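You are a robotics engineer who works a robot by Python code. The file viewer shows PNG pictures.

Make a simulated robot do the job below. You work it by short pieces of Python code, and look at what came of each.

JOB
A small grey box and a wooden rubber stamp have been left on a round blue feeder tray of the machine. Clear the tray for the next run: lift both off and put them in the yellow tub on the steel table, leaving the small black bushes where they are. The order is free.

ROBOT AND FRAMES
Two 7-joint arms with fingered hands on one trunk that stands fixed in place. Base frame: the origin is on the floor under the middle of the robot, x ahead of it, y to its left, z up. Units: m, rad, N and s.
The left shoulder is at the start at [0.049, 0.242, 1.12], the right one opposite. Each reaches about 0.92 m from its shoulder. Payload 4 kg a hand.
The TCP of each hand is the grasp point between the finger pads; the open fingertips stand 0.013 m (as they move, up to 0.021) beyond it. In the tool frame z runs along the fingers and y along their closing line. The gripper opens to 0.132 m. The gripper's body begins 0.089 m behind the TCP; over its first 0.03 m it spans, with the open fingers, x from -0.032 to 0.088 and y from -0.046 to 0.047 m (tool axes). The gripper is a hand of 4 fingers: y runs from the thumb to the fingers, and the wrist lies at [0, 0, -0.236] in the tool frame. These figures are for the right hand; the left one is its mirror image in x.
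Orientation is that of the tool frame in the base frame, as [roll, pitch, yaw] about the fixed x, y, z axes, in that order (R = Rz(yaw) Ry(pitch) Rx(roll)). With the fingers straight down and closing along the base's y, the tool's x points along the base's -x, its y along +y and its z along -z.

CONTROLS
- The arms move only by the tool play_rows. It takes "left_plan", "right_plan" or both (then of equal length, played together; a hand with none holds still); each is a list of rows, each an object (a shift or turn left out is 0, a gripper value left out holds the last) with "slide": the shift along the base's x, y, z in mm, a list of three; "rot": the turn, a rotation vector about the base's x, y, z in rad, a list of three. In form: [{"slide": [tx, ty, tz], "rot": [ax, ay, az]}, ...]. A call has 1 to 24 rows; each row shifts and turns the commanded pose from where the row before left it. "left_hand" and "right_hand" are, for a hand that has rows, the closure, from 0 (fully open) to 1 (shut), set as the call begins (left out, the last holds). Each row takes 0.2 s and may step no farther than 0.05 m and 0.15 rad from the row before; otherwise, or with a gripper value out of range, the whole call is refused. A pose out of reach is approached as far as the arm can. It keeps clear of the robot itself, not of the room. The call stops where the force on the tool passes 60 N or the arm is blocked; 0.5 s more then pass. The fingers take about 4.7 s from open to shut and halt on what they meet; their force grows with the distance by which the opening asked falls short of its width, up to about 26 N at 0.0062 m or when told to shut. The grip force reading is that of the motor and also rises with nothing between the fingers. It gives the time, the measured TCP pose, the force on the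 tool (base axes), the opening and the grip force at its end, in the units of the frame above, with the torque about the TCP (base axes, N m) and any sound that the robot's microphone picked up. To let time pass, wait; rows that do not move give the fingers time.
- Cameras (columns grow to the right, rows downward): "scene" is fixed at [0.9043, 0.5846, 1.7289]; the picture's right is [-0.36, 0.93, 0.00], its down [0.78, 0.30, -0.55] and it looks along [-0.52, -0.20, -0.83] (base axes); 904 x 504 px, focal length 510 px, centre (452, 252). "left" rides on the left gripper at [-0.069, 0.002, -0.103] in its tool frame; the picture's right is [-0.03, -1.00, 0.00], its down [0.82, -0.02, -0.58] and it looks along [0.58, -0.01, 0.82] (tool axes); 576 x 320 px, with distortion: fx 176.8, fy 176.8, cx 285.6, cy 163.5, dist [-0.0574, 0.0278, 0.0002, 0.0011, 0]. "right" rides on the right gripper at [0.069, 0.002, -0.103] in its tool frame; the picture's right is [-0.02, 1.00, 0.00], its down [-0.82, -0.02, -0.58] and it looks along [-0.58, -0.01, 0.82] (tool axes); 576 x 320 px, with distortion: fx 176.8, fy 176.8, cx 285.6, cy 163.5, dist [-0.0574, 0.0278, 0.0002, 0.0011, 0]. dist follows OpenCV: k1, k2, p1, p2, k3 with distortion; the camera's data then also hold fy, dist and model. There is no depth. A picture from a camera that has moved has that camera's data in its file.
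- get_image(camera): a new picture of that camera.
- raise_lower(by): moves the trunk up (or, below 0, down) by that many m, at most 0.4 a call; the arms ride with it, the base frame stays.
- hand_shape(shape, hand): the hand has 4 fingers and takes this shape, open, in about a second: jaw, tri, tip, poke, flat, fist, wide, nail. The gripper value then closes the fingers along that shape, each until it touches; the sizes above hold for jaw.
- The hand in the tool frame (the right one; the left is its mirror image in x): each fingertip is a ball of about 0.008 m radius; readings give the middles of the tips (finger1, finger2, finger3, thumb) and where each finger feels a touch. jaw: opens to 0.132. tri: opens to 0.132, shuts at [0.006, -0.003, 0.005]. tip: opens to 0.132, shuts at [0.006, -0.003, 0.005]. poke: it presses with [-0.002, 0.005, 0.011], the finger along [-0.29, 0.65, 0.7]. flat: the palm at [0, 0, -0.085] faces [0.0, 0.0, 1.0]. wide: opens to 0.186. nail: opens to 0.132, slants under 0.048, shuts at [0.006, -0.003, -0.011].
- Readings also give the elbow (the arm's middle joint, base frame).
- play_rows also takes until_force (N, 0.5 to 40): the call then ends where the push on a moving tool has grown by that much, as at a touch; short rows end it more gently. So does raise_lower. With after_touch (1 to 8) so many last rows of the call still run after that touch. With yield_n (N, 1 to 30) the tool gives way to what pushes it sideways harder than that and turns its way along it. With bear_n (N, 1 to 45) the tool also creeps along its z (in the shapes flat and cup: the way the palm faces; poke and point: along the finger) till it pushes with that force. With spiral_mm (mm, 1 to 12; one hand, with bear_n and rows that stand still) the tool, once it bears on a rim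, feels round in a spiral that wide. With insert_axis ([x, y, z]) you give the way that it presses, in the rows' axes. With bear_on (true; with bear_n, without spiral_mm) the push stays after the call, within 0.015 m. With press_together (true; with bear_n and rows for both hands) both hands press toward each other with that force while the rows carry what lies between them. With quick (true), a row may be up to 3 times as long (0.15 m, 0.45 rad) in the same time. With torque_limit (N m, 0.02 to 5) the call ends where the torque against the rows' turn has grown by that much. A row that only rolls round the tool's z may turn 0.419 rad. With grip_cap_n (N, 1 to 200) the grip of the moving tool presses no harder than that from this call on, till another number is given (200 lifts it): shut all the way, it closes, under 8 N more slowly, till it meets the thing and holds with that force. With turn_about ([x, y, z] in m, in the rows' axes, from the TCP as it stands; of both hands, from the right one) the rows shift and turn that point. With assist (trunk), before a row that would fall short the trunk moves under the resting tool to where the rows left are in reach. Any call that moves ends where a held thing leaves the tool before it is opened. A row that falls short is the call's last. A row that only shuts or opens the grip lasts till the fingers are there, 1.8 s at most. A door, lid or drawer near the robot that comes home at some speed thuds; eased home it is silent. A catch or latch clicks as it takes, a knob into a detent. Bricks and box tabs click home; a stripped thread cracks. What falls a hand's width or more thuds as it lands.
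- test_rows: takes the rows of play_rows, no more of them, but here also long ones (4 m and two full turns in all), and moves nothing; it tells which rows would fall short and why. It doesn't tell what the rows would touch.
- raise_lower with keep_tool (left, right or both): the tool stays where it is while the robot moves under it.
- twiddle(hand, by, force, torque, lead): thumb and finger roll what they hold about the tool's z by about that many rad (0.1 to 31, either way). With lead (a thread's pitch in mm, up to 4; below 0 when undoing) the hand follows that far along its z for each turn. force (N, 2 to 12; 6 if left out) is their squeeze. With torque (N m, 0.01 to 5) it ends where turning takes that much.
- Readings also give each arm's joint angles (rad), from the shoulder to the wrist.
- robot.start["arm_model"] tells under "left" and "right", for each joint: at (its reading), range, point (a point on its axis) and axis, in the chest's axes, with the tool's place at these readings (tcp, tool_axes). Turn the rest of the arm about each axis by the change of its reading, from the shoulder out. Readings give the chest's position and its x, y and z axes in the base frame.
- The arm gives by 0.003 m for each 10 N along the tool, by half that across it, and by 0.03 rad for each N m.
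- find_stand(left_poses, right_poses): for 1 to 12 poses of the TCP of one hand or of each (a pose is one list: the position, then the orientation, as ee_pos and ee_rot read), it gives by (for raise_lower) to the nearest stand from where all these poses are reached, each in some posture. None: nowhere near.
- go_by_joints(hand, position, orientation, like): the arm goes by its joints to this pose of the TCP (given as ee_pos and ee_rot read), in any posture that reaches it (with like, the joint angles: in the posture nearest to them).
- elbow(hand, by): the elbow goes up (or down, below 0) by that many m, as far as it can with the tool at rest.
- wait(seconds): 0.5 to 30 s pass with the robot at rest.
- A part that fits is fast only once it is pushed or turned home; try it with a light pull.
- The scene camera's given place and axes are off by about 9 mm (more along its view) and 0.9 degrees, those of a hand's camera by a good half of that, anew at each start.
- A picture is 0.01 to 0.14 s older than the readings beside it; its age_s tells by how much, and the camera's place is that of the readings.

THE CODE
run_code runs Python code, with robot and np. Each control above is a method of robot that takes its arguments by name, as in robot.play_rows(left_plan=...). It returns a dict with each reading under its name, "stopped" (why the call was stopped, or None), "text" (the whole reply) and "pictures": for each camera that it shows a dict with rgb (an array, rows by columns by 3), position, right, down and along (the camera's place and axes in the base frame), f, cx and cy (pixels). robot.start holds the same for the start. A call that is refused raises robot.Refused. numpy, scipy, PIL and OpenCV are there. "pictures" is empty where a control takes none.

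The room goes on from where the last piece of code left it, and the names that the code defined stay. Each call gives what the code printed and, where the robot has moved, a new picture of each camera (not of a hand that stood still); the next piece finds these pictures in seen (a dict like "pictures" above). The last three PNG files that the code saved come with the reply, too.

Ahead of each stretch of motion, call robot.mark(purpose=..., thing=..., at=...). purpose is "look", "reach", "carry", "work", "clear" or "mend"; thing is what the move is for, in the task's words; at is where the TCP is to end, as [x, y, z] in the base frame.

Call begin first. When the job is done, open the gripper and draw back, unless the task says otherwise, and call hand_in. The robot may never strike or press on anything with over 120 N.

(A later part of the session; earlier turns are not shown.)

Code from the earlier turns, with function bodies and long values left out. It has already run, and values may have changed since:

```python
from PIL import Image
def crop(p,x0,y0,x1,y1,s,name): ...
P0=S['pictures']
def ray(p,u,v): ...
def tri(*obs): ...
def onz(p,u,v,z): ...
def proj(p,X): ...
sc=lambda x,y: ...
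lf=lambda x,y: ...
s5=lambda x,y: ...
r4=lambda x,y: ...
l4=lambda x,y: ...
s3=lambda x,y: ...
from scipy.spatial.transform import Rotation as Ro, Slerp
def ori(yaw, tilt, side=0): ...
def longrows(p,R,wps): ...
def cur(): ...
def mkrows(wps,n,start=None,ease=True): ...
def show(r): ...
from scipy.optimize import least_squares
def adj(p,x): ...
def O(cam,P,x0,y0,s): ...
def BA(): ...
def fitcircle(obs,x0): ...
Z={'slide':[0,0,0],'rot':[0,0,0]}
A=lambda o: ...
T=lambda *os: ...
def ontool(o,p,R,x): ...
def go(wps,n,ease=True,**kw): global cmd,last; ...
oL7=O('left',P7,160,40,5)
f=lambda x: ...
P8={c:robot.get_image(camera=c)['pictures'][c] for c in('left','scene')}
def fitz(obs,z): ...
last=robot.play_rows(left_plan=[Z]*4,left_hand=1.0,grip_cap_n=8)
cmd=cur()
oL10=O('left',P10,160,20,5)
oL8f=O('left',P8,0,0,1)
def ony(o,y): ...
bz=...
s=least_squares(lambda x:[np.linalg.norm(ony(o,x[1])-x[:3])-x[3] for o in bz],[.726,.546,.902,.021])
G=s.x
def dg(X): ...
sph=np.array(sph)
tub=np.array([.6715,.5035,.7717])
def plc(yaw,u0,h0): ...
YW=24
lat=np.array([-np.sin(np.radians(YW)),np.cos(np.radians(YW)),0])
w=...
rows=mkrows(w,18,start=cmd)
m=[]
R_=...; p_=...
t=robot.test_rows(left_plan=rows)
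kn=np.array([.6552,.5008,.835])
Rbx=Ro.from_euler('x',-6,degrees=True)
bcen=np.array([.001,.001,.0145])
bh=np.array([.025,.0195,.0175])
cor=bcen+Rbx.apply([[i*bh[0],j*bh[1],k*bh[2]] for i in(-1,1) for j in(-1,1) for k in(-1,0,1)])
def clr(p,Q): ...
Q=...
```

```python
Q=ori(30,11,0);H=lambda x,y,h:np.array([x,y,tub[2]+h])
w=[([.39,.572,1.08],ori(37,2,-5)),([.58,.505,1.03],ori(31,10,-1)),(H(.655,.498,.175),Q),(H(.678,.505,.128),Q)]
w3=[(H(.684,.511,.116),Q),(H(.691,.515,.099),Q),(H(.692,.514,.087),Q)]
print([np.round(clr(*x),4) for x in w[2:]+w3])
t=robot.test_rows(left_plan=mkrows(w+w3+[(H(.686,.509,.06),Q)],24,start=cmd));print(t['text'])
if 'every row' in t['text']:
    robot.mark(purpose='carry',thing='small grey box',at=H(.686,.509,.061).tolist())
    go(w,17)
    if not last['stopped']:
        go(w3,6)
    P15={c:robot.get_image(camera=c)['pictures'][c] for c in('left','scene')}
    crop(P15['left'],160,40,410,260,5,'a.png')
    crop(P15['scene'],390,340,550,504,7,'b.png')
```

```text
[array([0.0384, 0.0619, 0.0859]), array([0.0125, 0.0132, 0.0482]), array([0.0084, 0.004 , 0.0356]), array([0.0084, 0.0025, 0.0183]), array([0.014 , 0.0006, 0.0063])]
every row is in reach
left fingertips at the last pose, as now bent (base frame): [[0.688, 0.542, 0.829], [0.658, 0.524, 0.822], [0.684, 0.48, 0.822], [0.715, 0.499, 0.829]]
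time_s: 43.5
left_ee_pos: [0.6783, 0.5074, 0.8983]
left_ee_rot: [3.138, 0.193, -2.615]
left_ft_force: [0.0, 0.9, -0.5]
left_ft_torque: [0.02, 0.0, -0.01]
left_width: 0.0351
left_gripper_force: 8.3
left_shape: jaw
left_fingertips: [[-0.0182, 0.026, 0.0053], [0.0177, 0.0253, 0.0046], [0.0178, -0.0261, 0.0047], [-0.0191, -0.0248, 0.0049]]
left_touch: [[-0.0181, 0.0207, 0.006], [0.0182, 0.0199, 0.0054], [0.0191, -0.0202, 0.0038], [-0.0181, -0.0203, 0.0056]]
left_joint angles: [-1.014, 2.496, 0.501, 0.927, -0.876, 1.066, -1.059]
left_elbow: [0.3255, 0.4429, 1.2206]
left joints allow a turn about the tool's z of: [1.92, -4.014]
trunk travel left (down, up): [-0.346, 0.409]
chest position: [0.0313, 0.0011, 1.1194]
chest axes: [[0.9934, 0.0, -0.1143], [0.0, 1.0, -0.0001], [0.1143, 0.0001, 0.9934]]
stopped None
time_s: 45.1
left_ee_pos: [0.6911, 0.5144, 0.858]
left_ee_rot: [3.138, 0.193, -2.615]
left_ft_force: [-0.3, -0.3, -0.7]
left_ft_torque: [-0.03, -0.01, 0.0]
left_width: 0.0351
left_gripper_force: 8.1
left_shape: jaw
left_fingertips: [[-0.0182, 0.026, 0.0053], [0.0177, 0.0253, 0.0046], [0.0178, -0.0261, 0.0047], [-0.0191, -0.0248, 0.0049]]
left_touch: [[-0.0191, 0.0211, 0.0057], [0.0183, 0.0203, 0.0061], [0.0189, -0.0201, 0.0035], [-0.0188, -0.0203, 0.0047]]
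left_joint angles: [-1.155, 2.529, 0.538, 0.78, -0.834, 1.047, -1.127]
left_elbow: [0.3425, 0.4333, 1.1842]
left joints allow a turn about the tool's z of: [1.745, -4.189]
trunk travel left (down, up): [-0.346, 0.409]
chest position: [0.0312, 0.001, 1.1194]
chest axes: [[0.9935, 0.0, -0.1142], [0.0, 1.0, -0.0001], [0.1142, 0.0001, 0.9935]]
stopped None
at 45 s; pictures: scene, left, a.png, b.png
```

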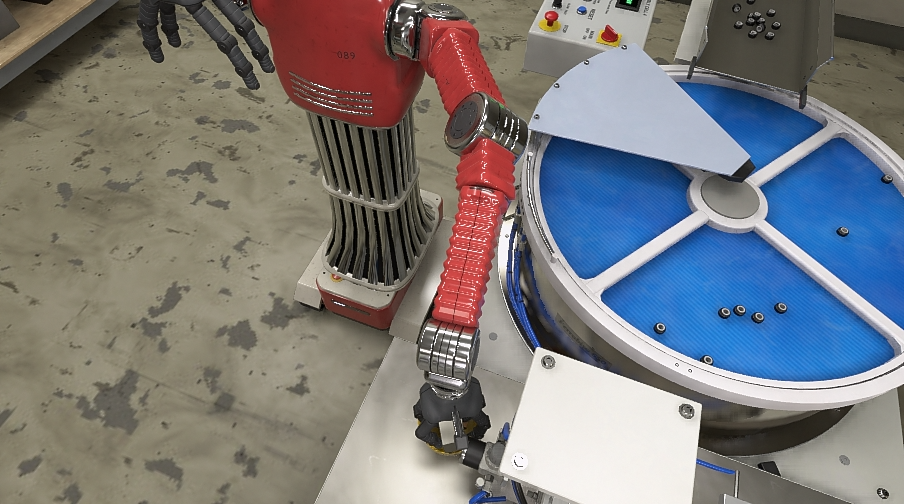

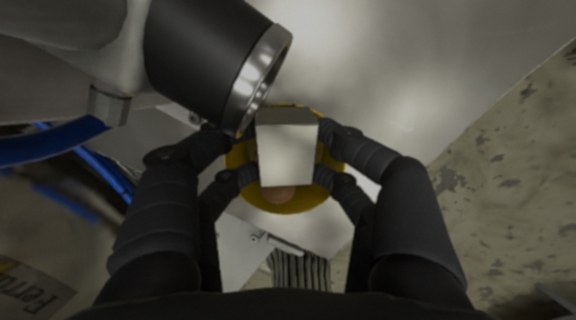

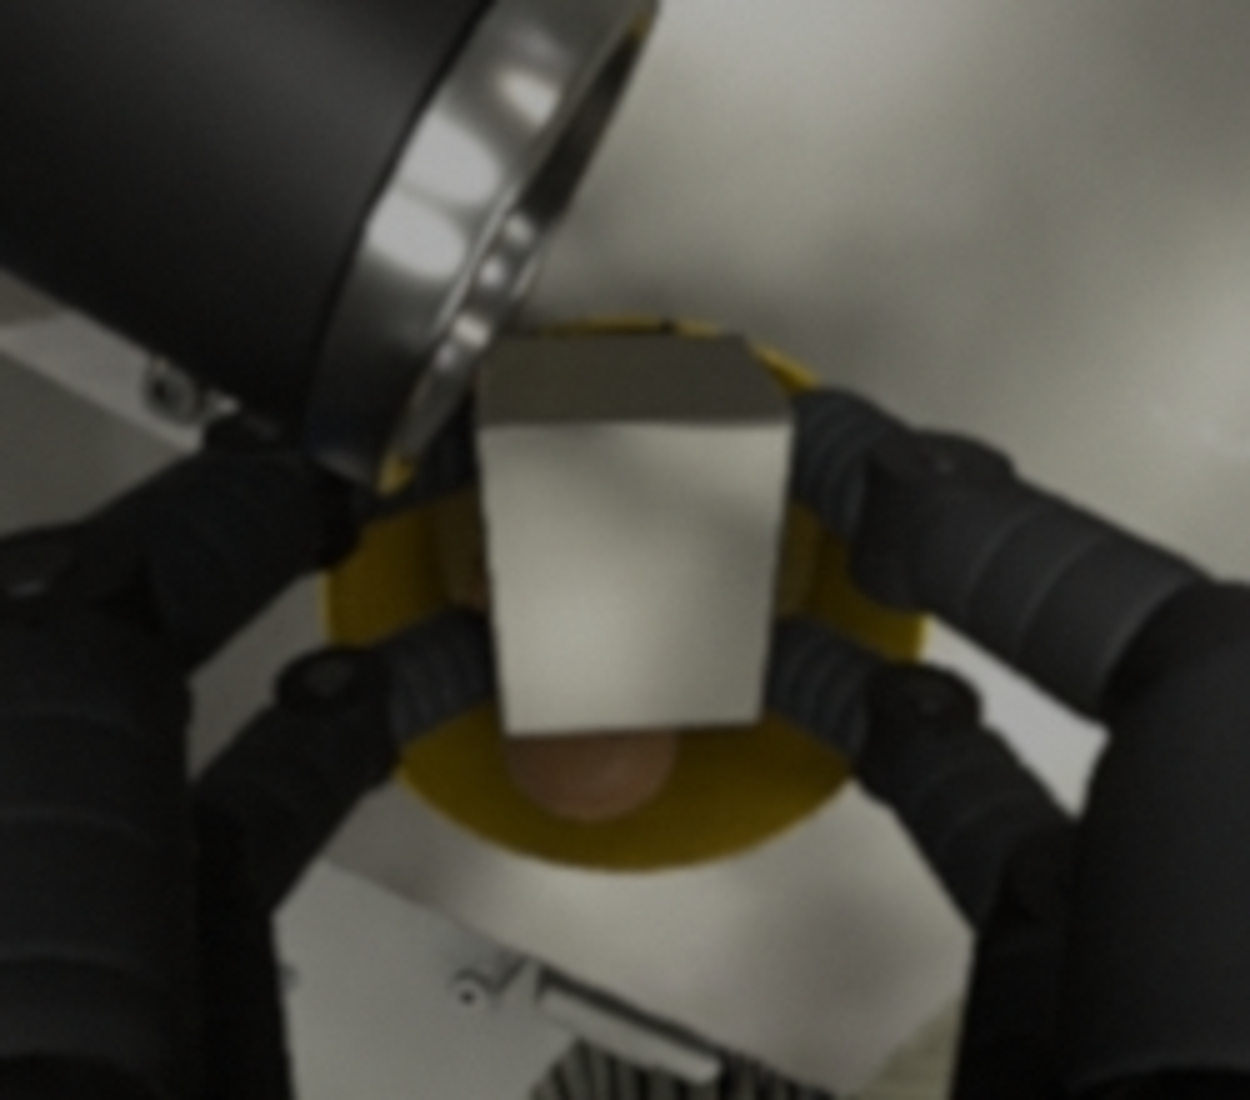

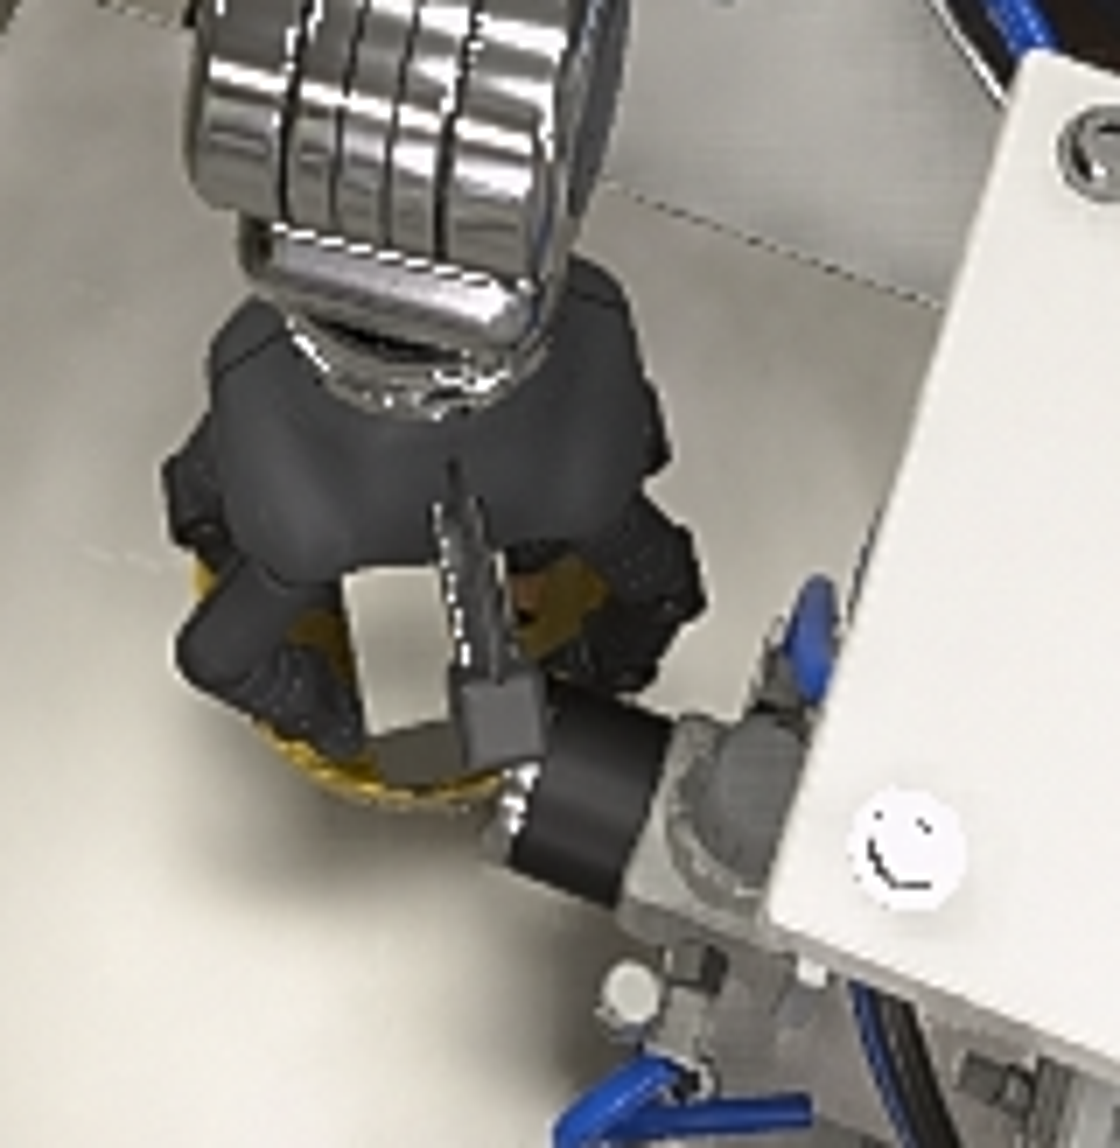

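```python
oL15=O('left',P15,160,40,5);oS15=O('scene',P15,390,340,7)
print(fitz([oL15(*q) for q in [(640,316),(927,630),(323,600),(625,872),(400,775),(850,780),(812,378)]],.8232))
print(onz(*A(oL15(593,735)),.835))
print([np.linalg.norm(onz(*A(o),.8232)[:2]-[.6724,.5052]) for o in (oS15(410,803),oS15(300,775),oS15(193,575))])
p15,R15=cur()
print([((proj(A(oL15(0,0))[0],p15+R15.apply(c))+.5-[160,40])*5).round() for c in cor[[0,2,3,5,6,9]]])
```

```text
(array([0.67  , 0.5036, 0.0562]), np.float64(0.0003))
[0.6541 0.5003 0.835 ]
[np.float64(0.05771351661439458), np.float64(0.05881742938959509), np.float64(0.05646131418945187)]
[array([801., 426.]), array([745., 339.]), array([483., 430.]), array([494., 341.]), array([759., 728.]), array([507., 740.])]
at 45 s; pictures: none, as the robot has not moved
```

```python
robot.mark(purpose='carry',thing='small grey box',at=H(.684,.509,.061).tolist())
go([(H(.6862,.5103,.081),Q),(H(.6842,.509,.061),Q)],9,until_force=2)
P16={c:robot.get_image(camera=c)['pictures'][c] for c in('left','scene')}
crop(P16['left'],160,40,410,260,5,'a.png')
crop(P16['scene'],390,340,550,504,7,'b.png')
```

```text
time_s: 47.2
left_ee_pos: [0.6834, 0.5107, 0.8309]
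left_ee_rot: [3.138, 0.195, -2.615]
left_ft_force: [0.7, -0.5, -0.9]
left_ft_torque: [0.0, -0.02, 0.01]
left_width: 0.0355
left_gripper_force: 8.0
left_shape: jaw
left_fingertips: [[-0.0182, 0.026, 0.0053], [0.0177, 0.0253, 0.0046], [0.0178, -0.0261, 0.0047], [-0.0191, -0.0248, 0.0049]]
left_touch: [[-0.0195, 0.0199, 0.0063], [0.0182, 0.0202, 0.0058], [0.0197, -0.0212, 0.0045], [-0.0184, -0.0209, 0.0053]]
left_joint angles: [-1.164, 2.515, 0.517, 0.852, -0.848, 0.977, -1.087]
left_elbow: [0.341, 0.4384, 1.178]
left joints allow a turn about the tool's z of: [1.92, -4.014]
trunk travel left (down, up): [-0.346, 0.409]
chest position: [0.0313, 0.001, 1.1194]
chest axes: [[0.9934, 0.0, -0.1143], [0.0, 1.0, -0.0001], [0.1143, 0.0001, 0.9934]]
stopped None
at 47 s; pictures: scene, left, a.png, b.png
```

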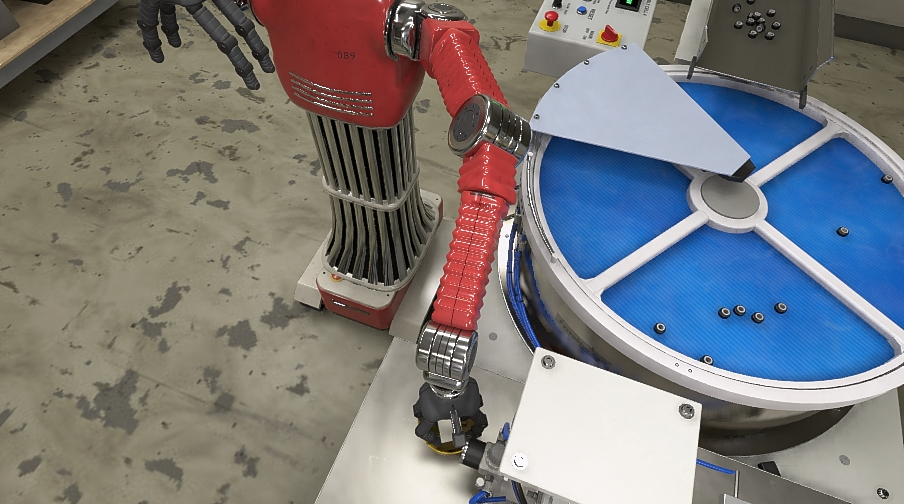

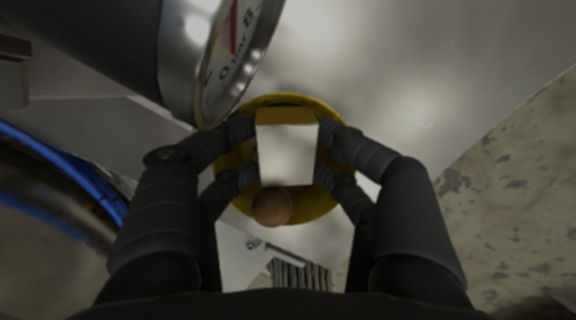

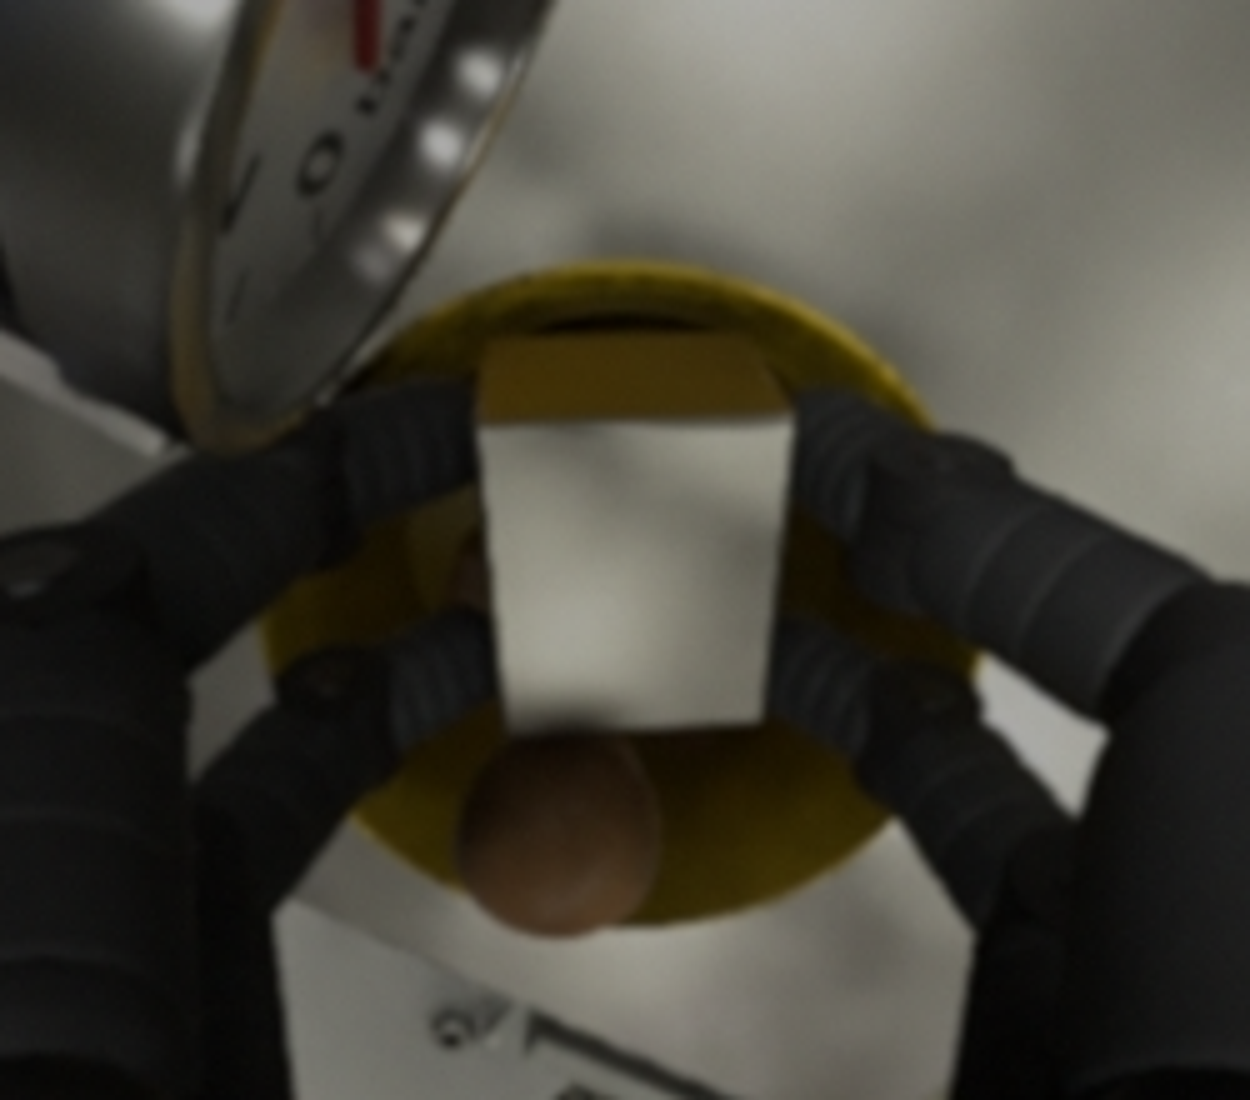

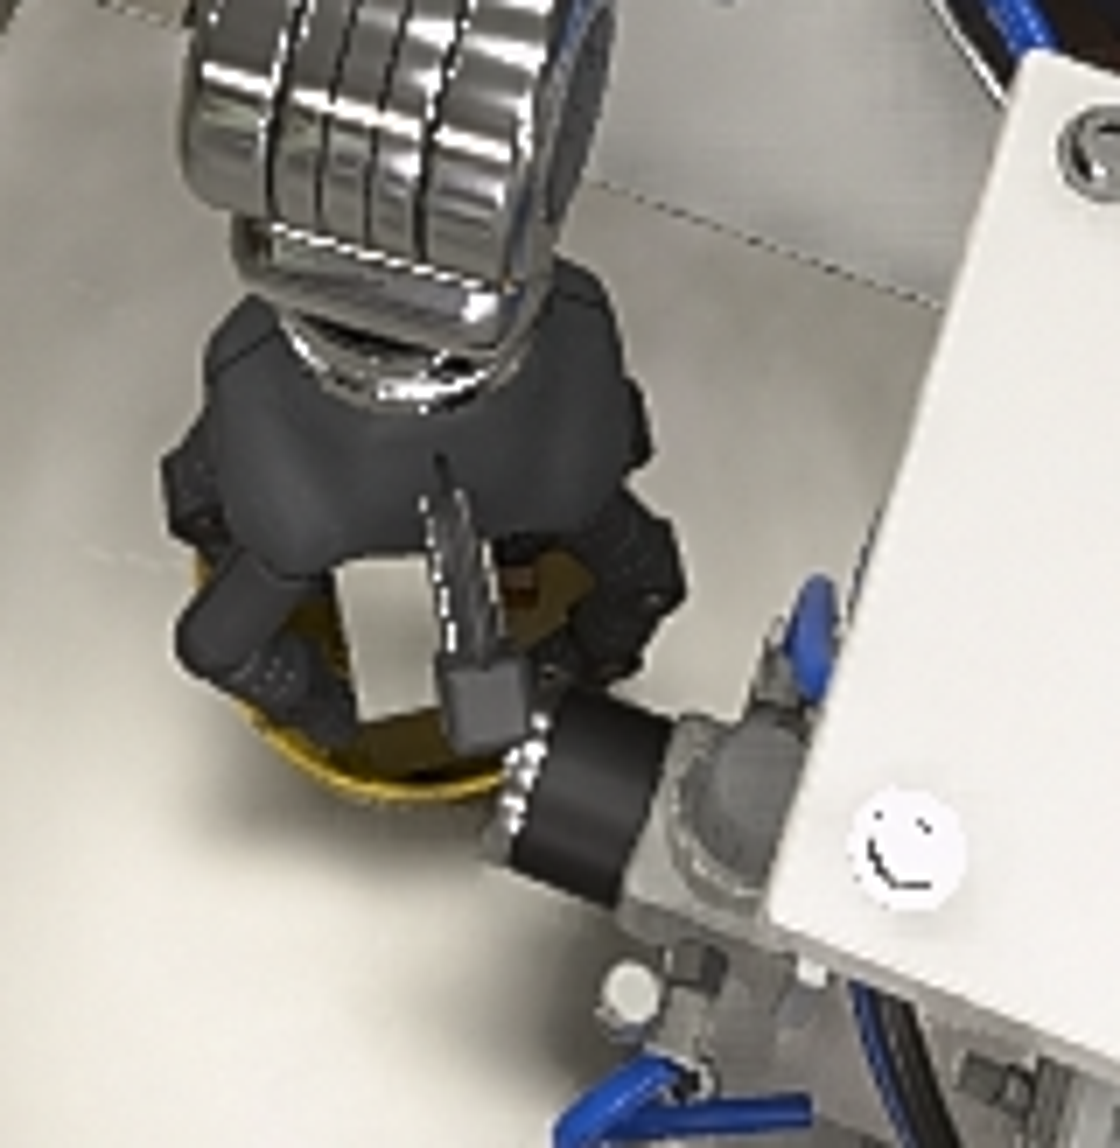

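```python
robot.mark(purpose='clear',thing='small grey box',at=[.56,.46,1.06])
last=robot.play_rows(left_plan=[Z]*3,left_hand=0.655);show(last)
P17={c:robot.get_image(camera=c)['pictures'][c] for c in('left','scene')}
crop(P17['left'],160,40,410,260,5,'a.png')
```

```text
time_s: 49.0
left_ee_pos: [0.6832, 0.5105, 0.8313]
left_ee_rot: [3.138, 0.195, -2.615]
left_ft_force: [-1.3, -0.8, 0.1]
left_mean force: [-0.28, -0.15, 0.2]
left_ft_torque: [-0.02, 0.0, -0.04]
left_width: 0.0444
left_gripper_force: 0.1
left_shape: jaw
left_fingertips: [[-0.0181, 0.0296, 0.0041], [0.0179, 0.0296, 0.0053], [0.0179, -0.0313, 0.0048], [-0.0185, -0.0297, 0.0049]]
left_touch: [[-0.0225, 0.035, 0.0113], -, -, [-0.0231, -0.0362, 0.0112]]
left_joint angles: [-1.162, 2.515, 0.517, 0.852, -0.85, 0.977, -1.087]
left_elbow: [0.341, 0.4384, 1.178]
left joints allow a turn about the tool's z of: [1.92, -4.014]
trunk travel left (down, up): [-0.346, 0.409]
chest position: [0.0311, 0.001, 1.1194]
chest axes: [[0.9935, 0.0, -0.1141], [0.0, 1.0, 0.0], [0.1141, 0.0, 0.9935]]
stopped None
at 49 s; pictures: scene, left, a.png
```

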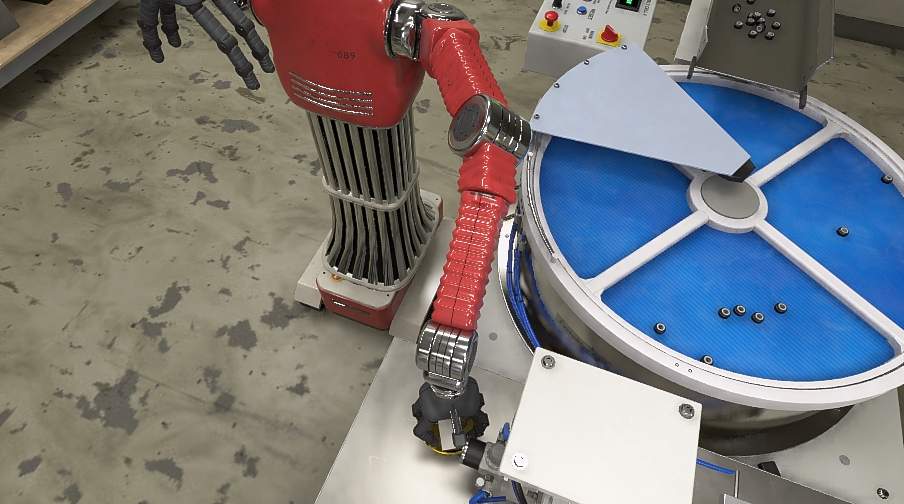

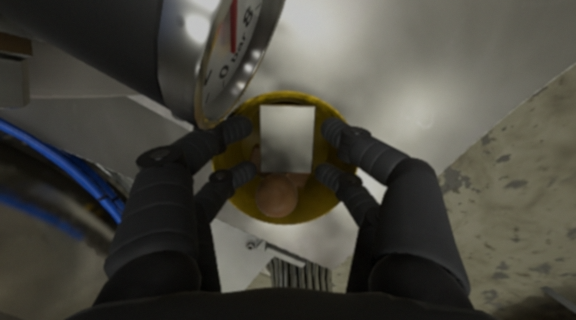

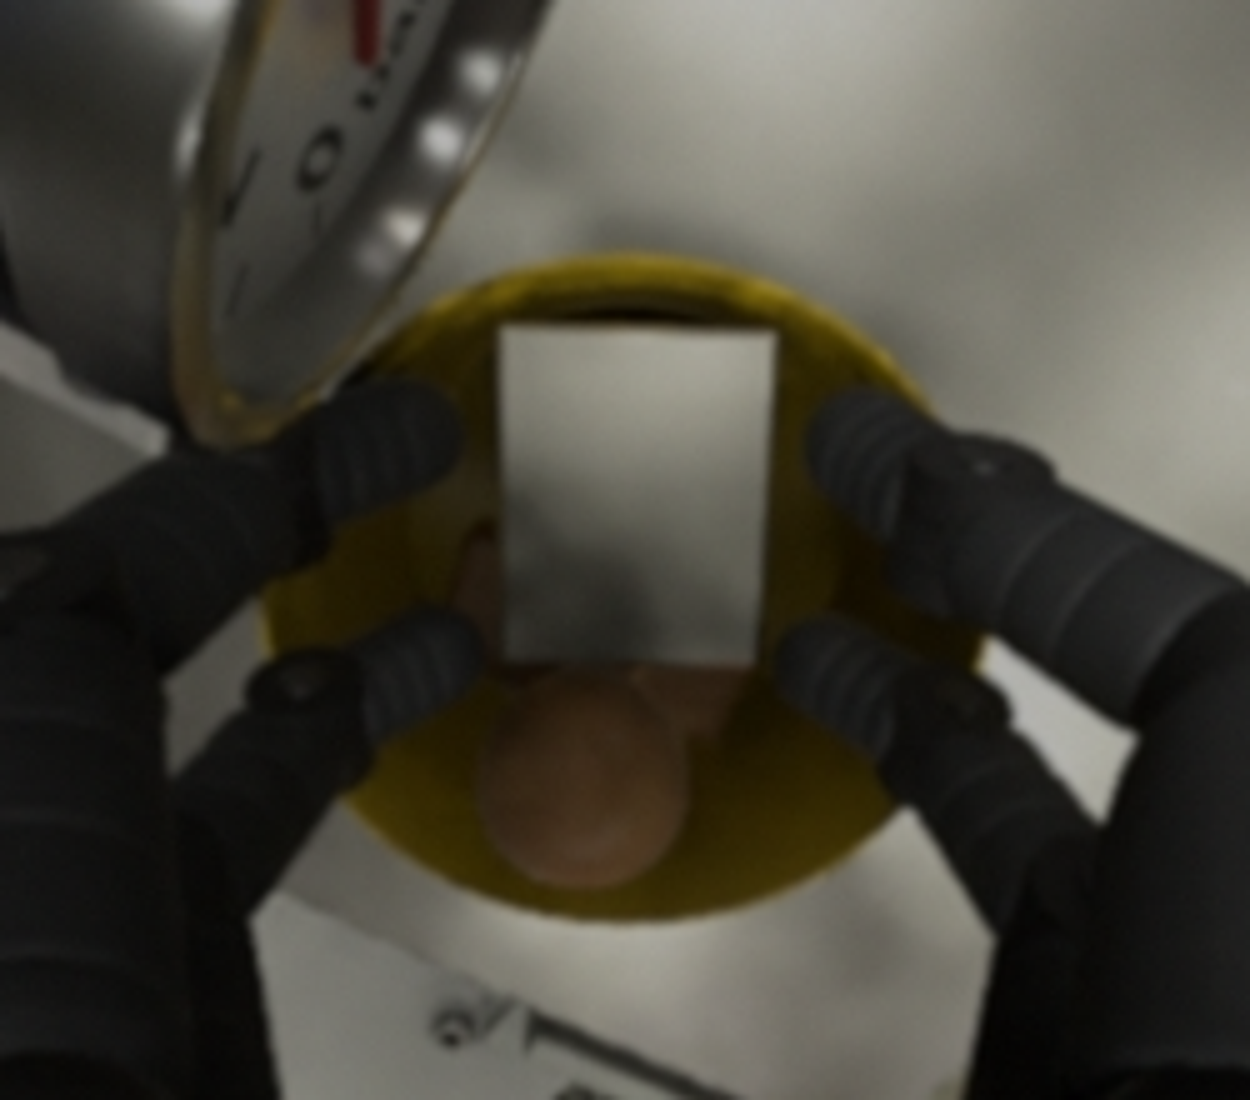

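```python
oL17=O('left',P17,160,40,5)
mb=np.array([[.025,.0195,.0175],[.025,-.0195,.0175],[-.025,-.0195,.0175],[-.025,.0195,.0175]])
ob=[oL17(498,323),oL17(779,332),oL17(757,665),oL17(504,660)]
s=least_squares(lambda x:np.concatenate([proj(A(o)[0],x[:3]+Ro.from_euler('xyz',x[3:]).apply(m_))-o[2] for m_,o in zip(mb,ob)]),[.685,.51,.8,0,0,.5])
print('box centre',s.x[:3].round(4),np.degrees(s.x[3:]).round(1),np.abs(s.fun).max())
wa=[(H(.682,.509,.085),Q),(H(.665,.502,.115),Q),(H(.635,.487,.16),Q)]
wb=[([.53,.43,1.08],ori(20,8,0))]
print([np.round(clr(*x)[0],4) for x in wa])
t=robot.test_rows(left_plan=mkrows(wa+wb,20,start=cmd));print(t['text'])
if 'every row' in t['text'] and s.x[2]<.812:
    robot.mark(purpose='clear',thing='small grey box',at=[.53,.43,1.08])
    go(wa,7)
    if not last['stopped']: go(wb,13,left_hand=0.0)
    P18={c:robot.get_image(camera=c)['pictures'][c] for c in('left','scene')}
    crop(P18['scene'],400,370,520,480,9,'a.png')
    crop(P18['scene'],452,0,904,504,2,'b.png')
    d=np.abs(P18['scene']['rgb'].astype(int)-P0['scene']['rgb'].astype(int)).max(2);Image.fromarray(np.clip(d*3,0,255).astype(np.uint8)).save('c.png')
```

```text
box centre [0.6889 0.5129 0.8043] [ 1.   5.1 30.4] 0.3889861600825384
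[np.float64(0.0241), np.float64(0.0278), np.float64(0.0574)]
every row is in reach
left fingertips at the last pose, as now bent (base frame): [[0.536, 0.466, 1.076], [0.503, 0.454, 1.071], [0.524, 0.396, 1.071], [0.558, 0.41, 1.076]]
time_s: 51.0
left_ee_pos: [0.6344, 0.489, 0.9304]
left_ee_rot: [3.138, 0.195, -2.615]
left_ft_force: [-0.4, -0.5, 0.3]
left_ft_torque: [0.02, 0.01, 0.0]
left_width: 0.0456
left_gripper_force: 0.0
left_shape: jaw
left_fingertips: [[-0.0179, 0.0313, 0.0051], [0.0179, 0.031, 0.0051], [0.0179, -0.0313, 0.0048], [-0.0189, -0.0303, 0.0047]]
left_joint angles: [-0.803, 2.41, 0.445, 1.234, -0.995, 1.049, -0.899]
left_elbow: [0.2809, 0.471, 1.264]
left joints allow a turn about the tool's z of: [2.094, -4.014]
trunk travel left (down, up): [-0.346, 0.409]
chest position: [0.0303, -0.001, 1.1188]
chest axes: [[0.9935, 0.0, -0.1135], [0.0, 1.0, -0.0002], [0.1135, 0.0002, 0.9935]]
stopped None
time_s: 53.9
left_ee_pos: [0.5296, 0.4322, 1.0789]
left_ee_rot: [3.141, 0.148, -2.793]
left_ft_force: [-0.7, 0.0, -0.2]
left_ft_torque: [-0.01, -0.01, 0.01]
left_width: 0.1318
left_gripper_force: 0.2
left_shape: jaw
left_fingertips: [[-0.0173, 0.0743, 0.0054], [0.0173, 0.0737, 0.005], [0.0188, -0.0742, 0.0045], [-0.0185, -0.074, 0.0053]]
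left_joint angles: [-0.304, 2.328, 0.401, 1.599, -0.983, 1.323, -0.909]
left_elbow: [0.1789, 0.4919, 1.3362]
left joints allow a turn about the tool's z of: [2.094, -4.014]
trunk travel left (down, up): [-0.346, 0.409]
chest position: [0.0302, -0.0011, 1.1189]
chest axes: [[0.9936, 0.0, -0.1134], [0.0, 1.0, 0.0], [0.1134, 0.0, 0.9936]]
stopped None
at 54 s; pictures: scene, left, a.png, b.png, c.png
```

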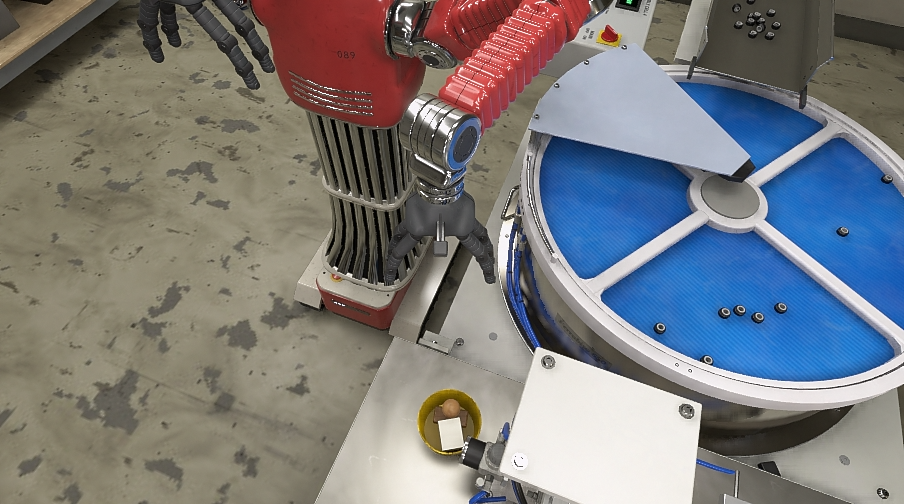

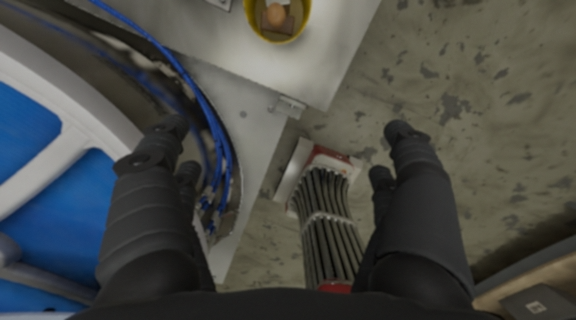

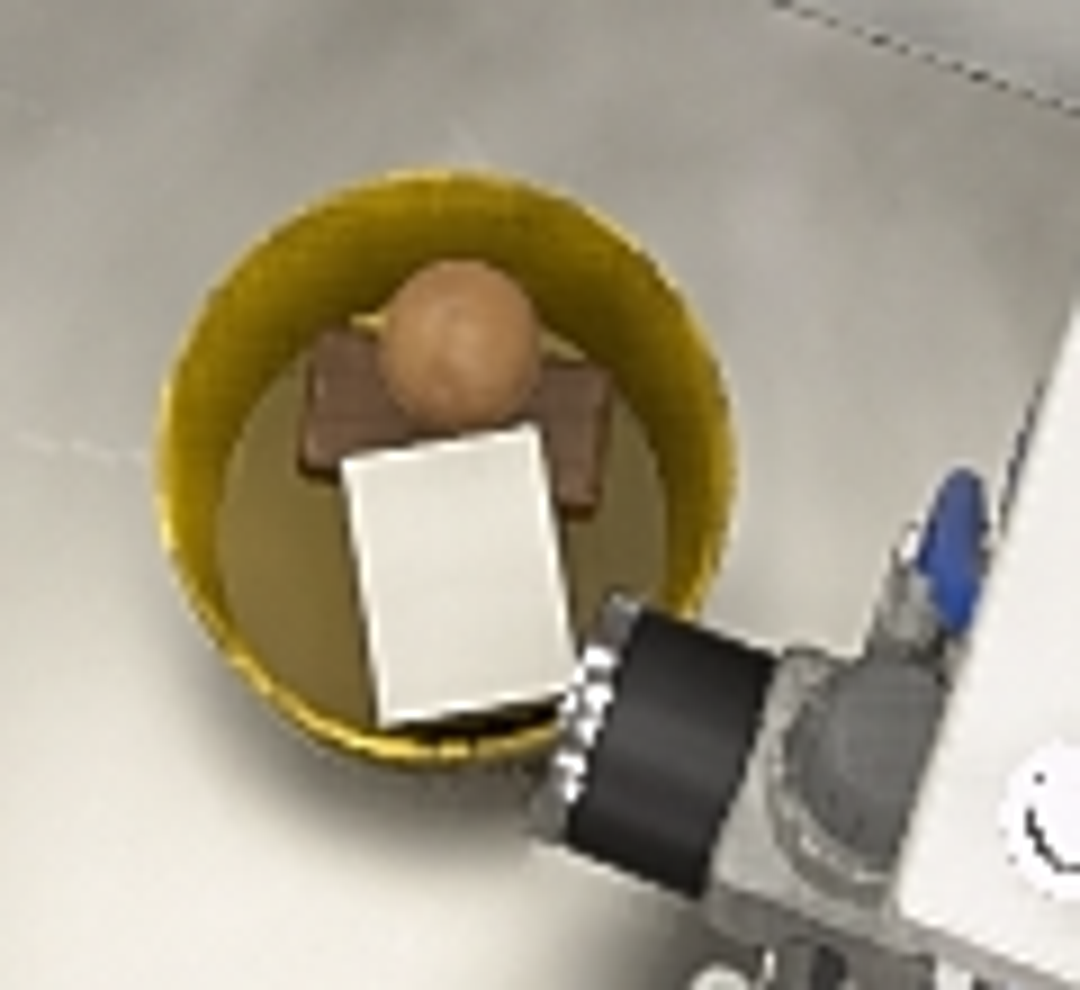

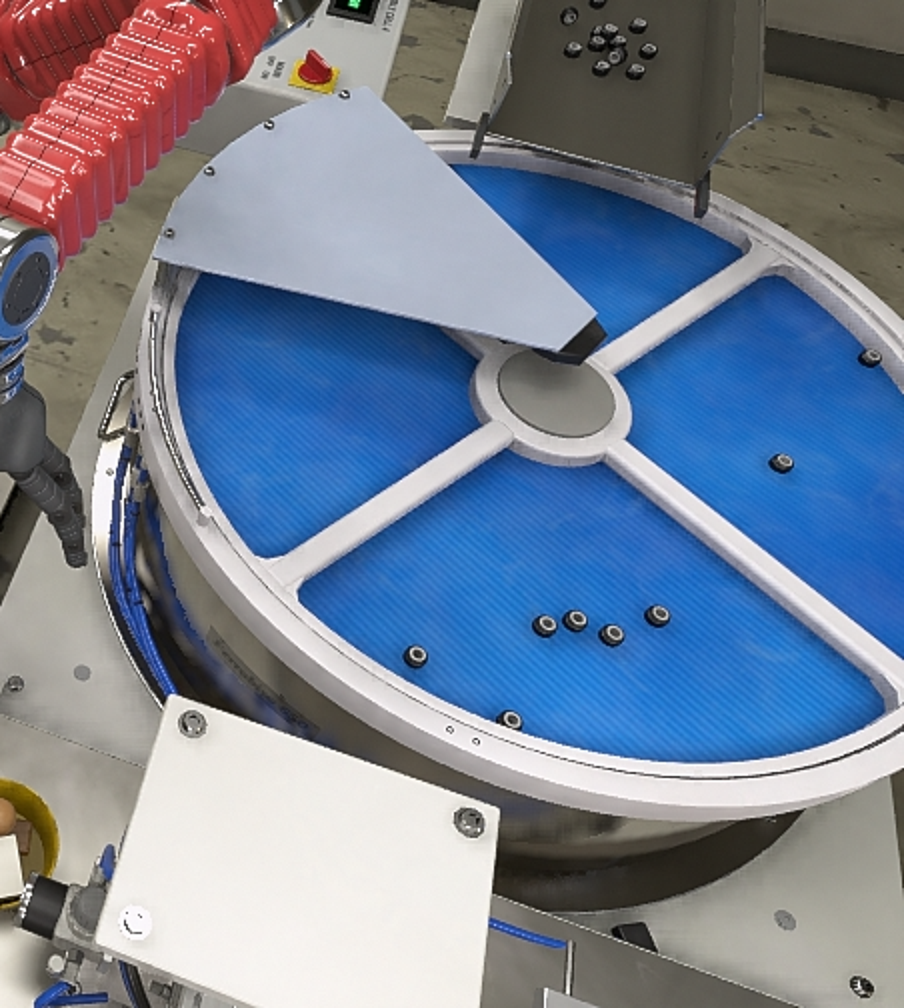

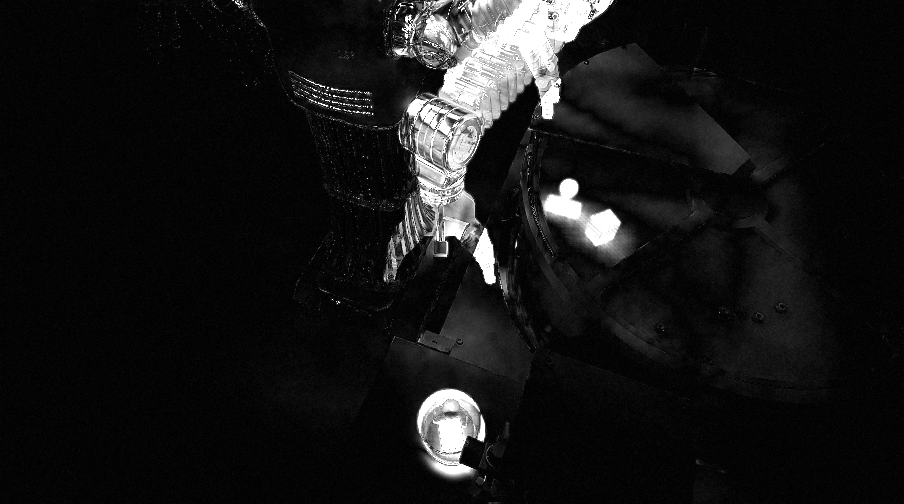

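Request:
hand_in()

```text
Handed in.
```

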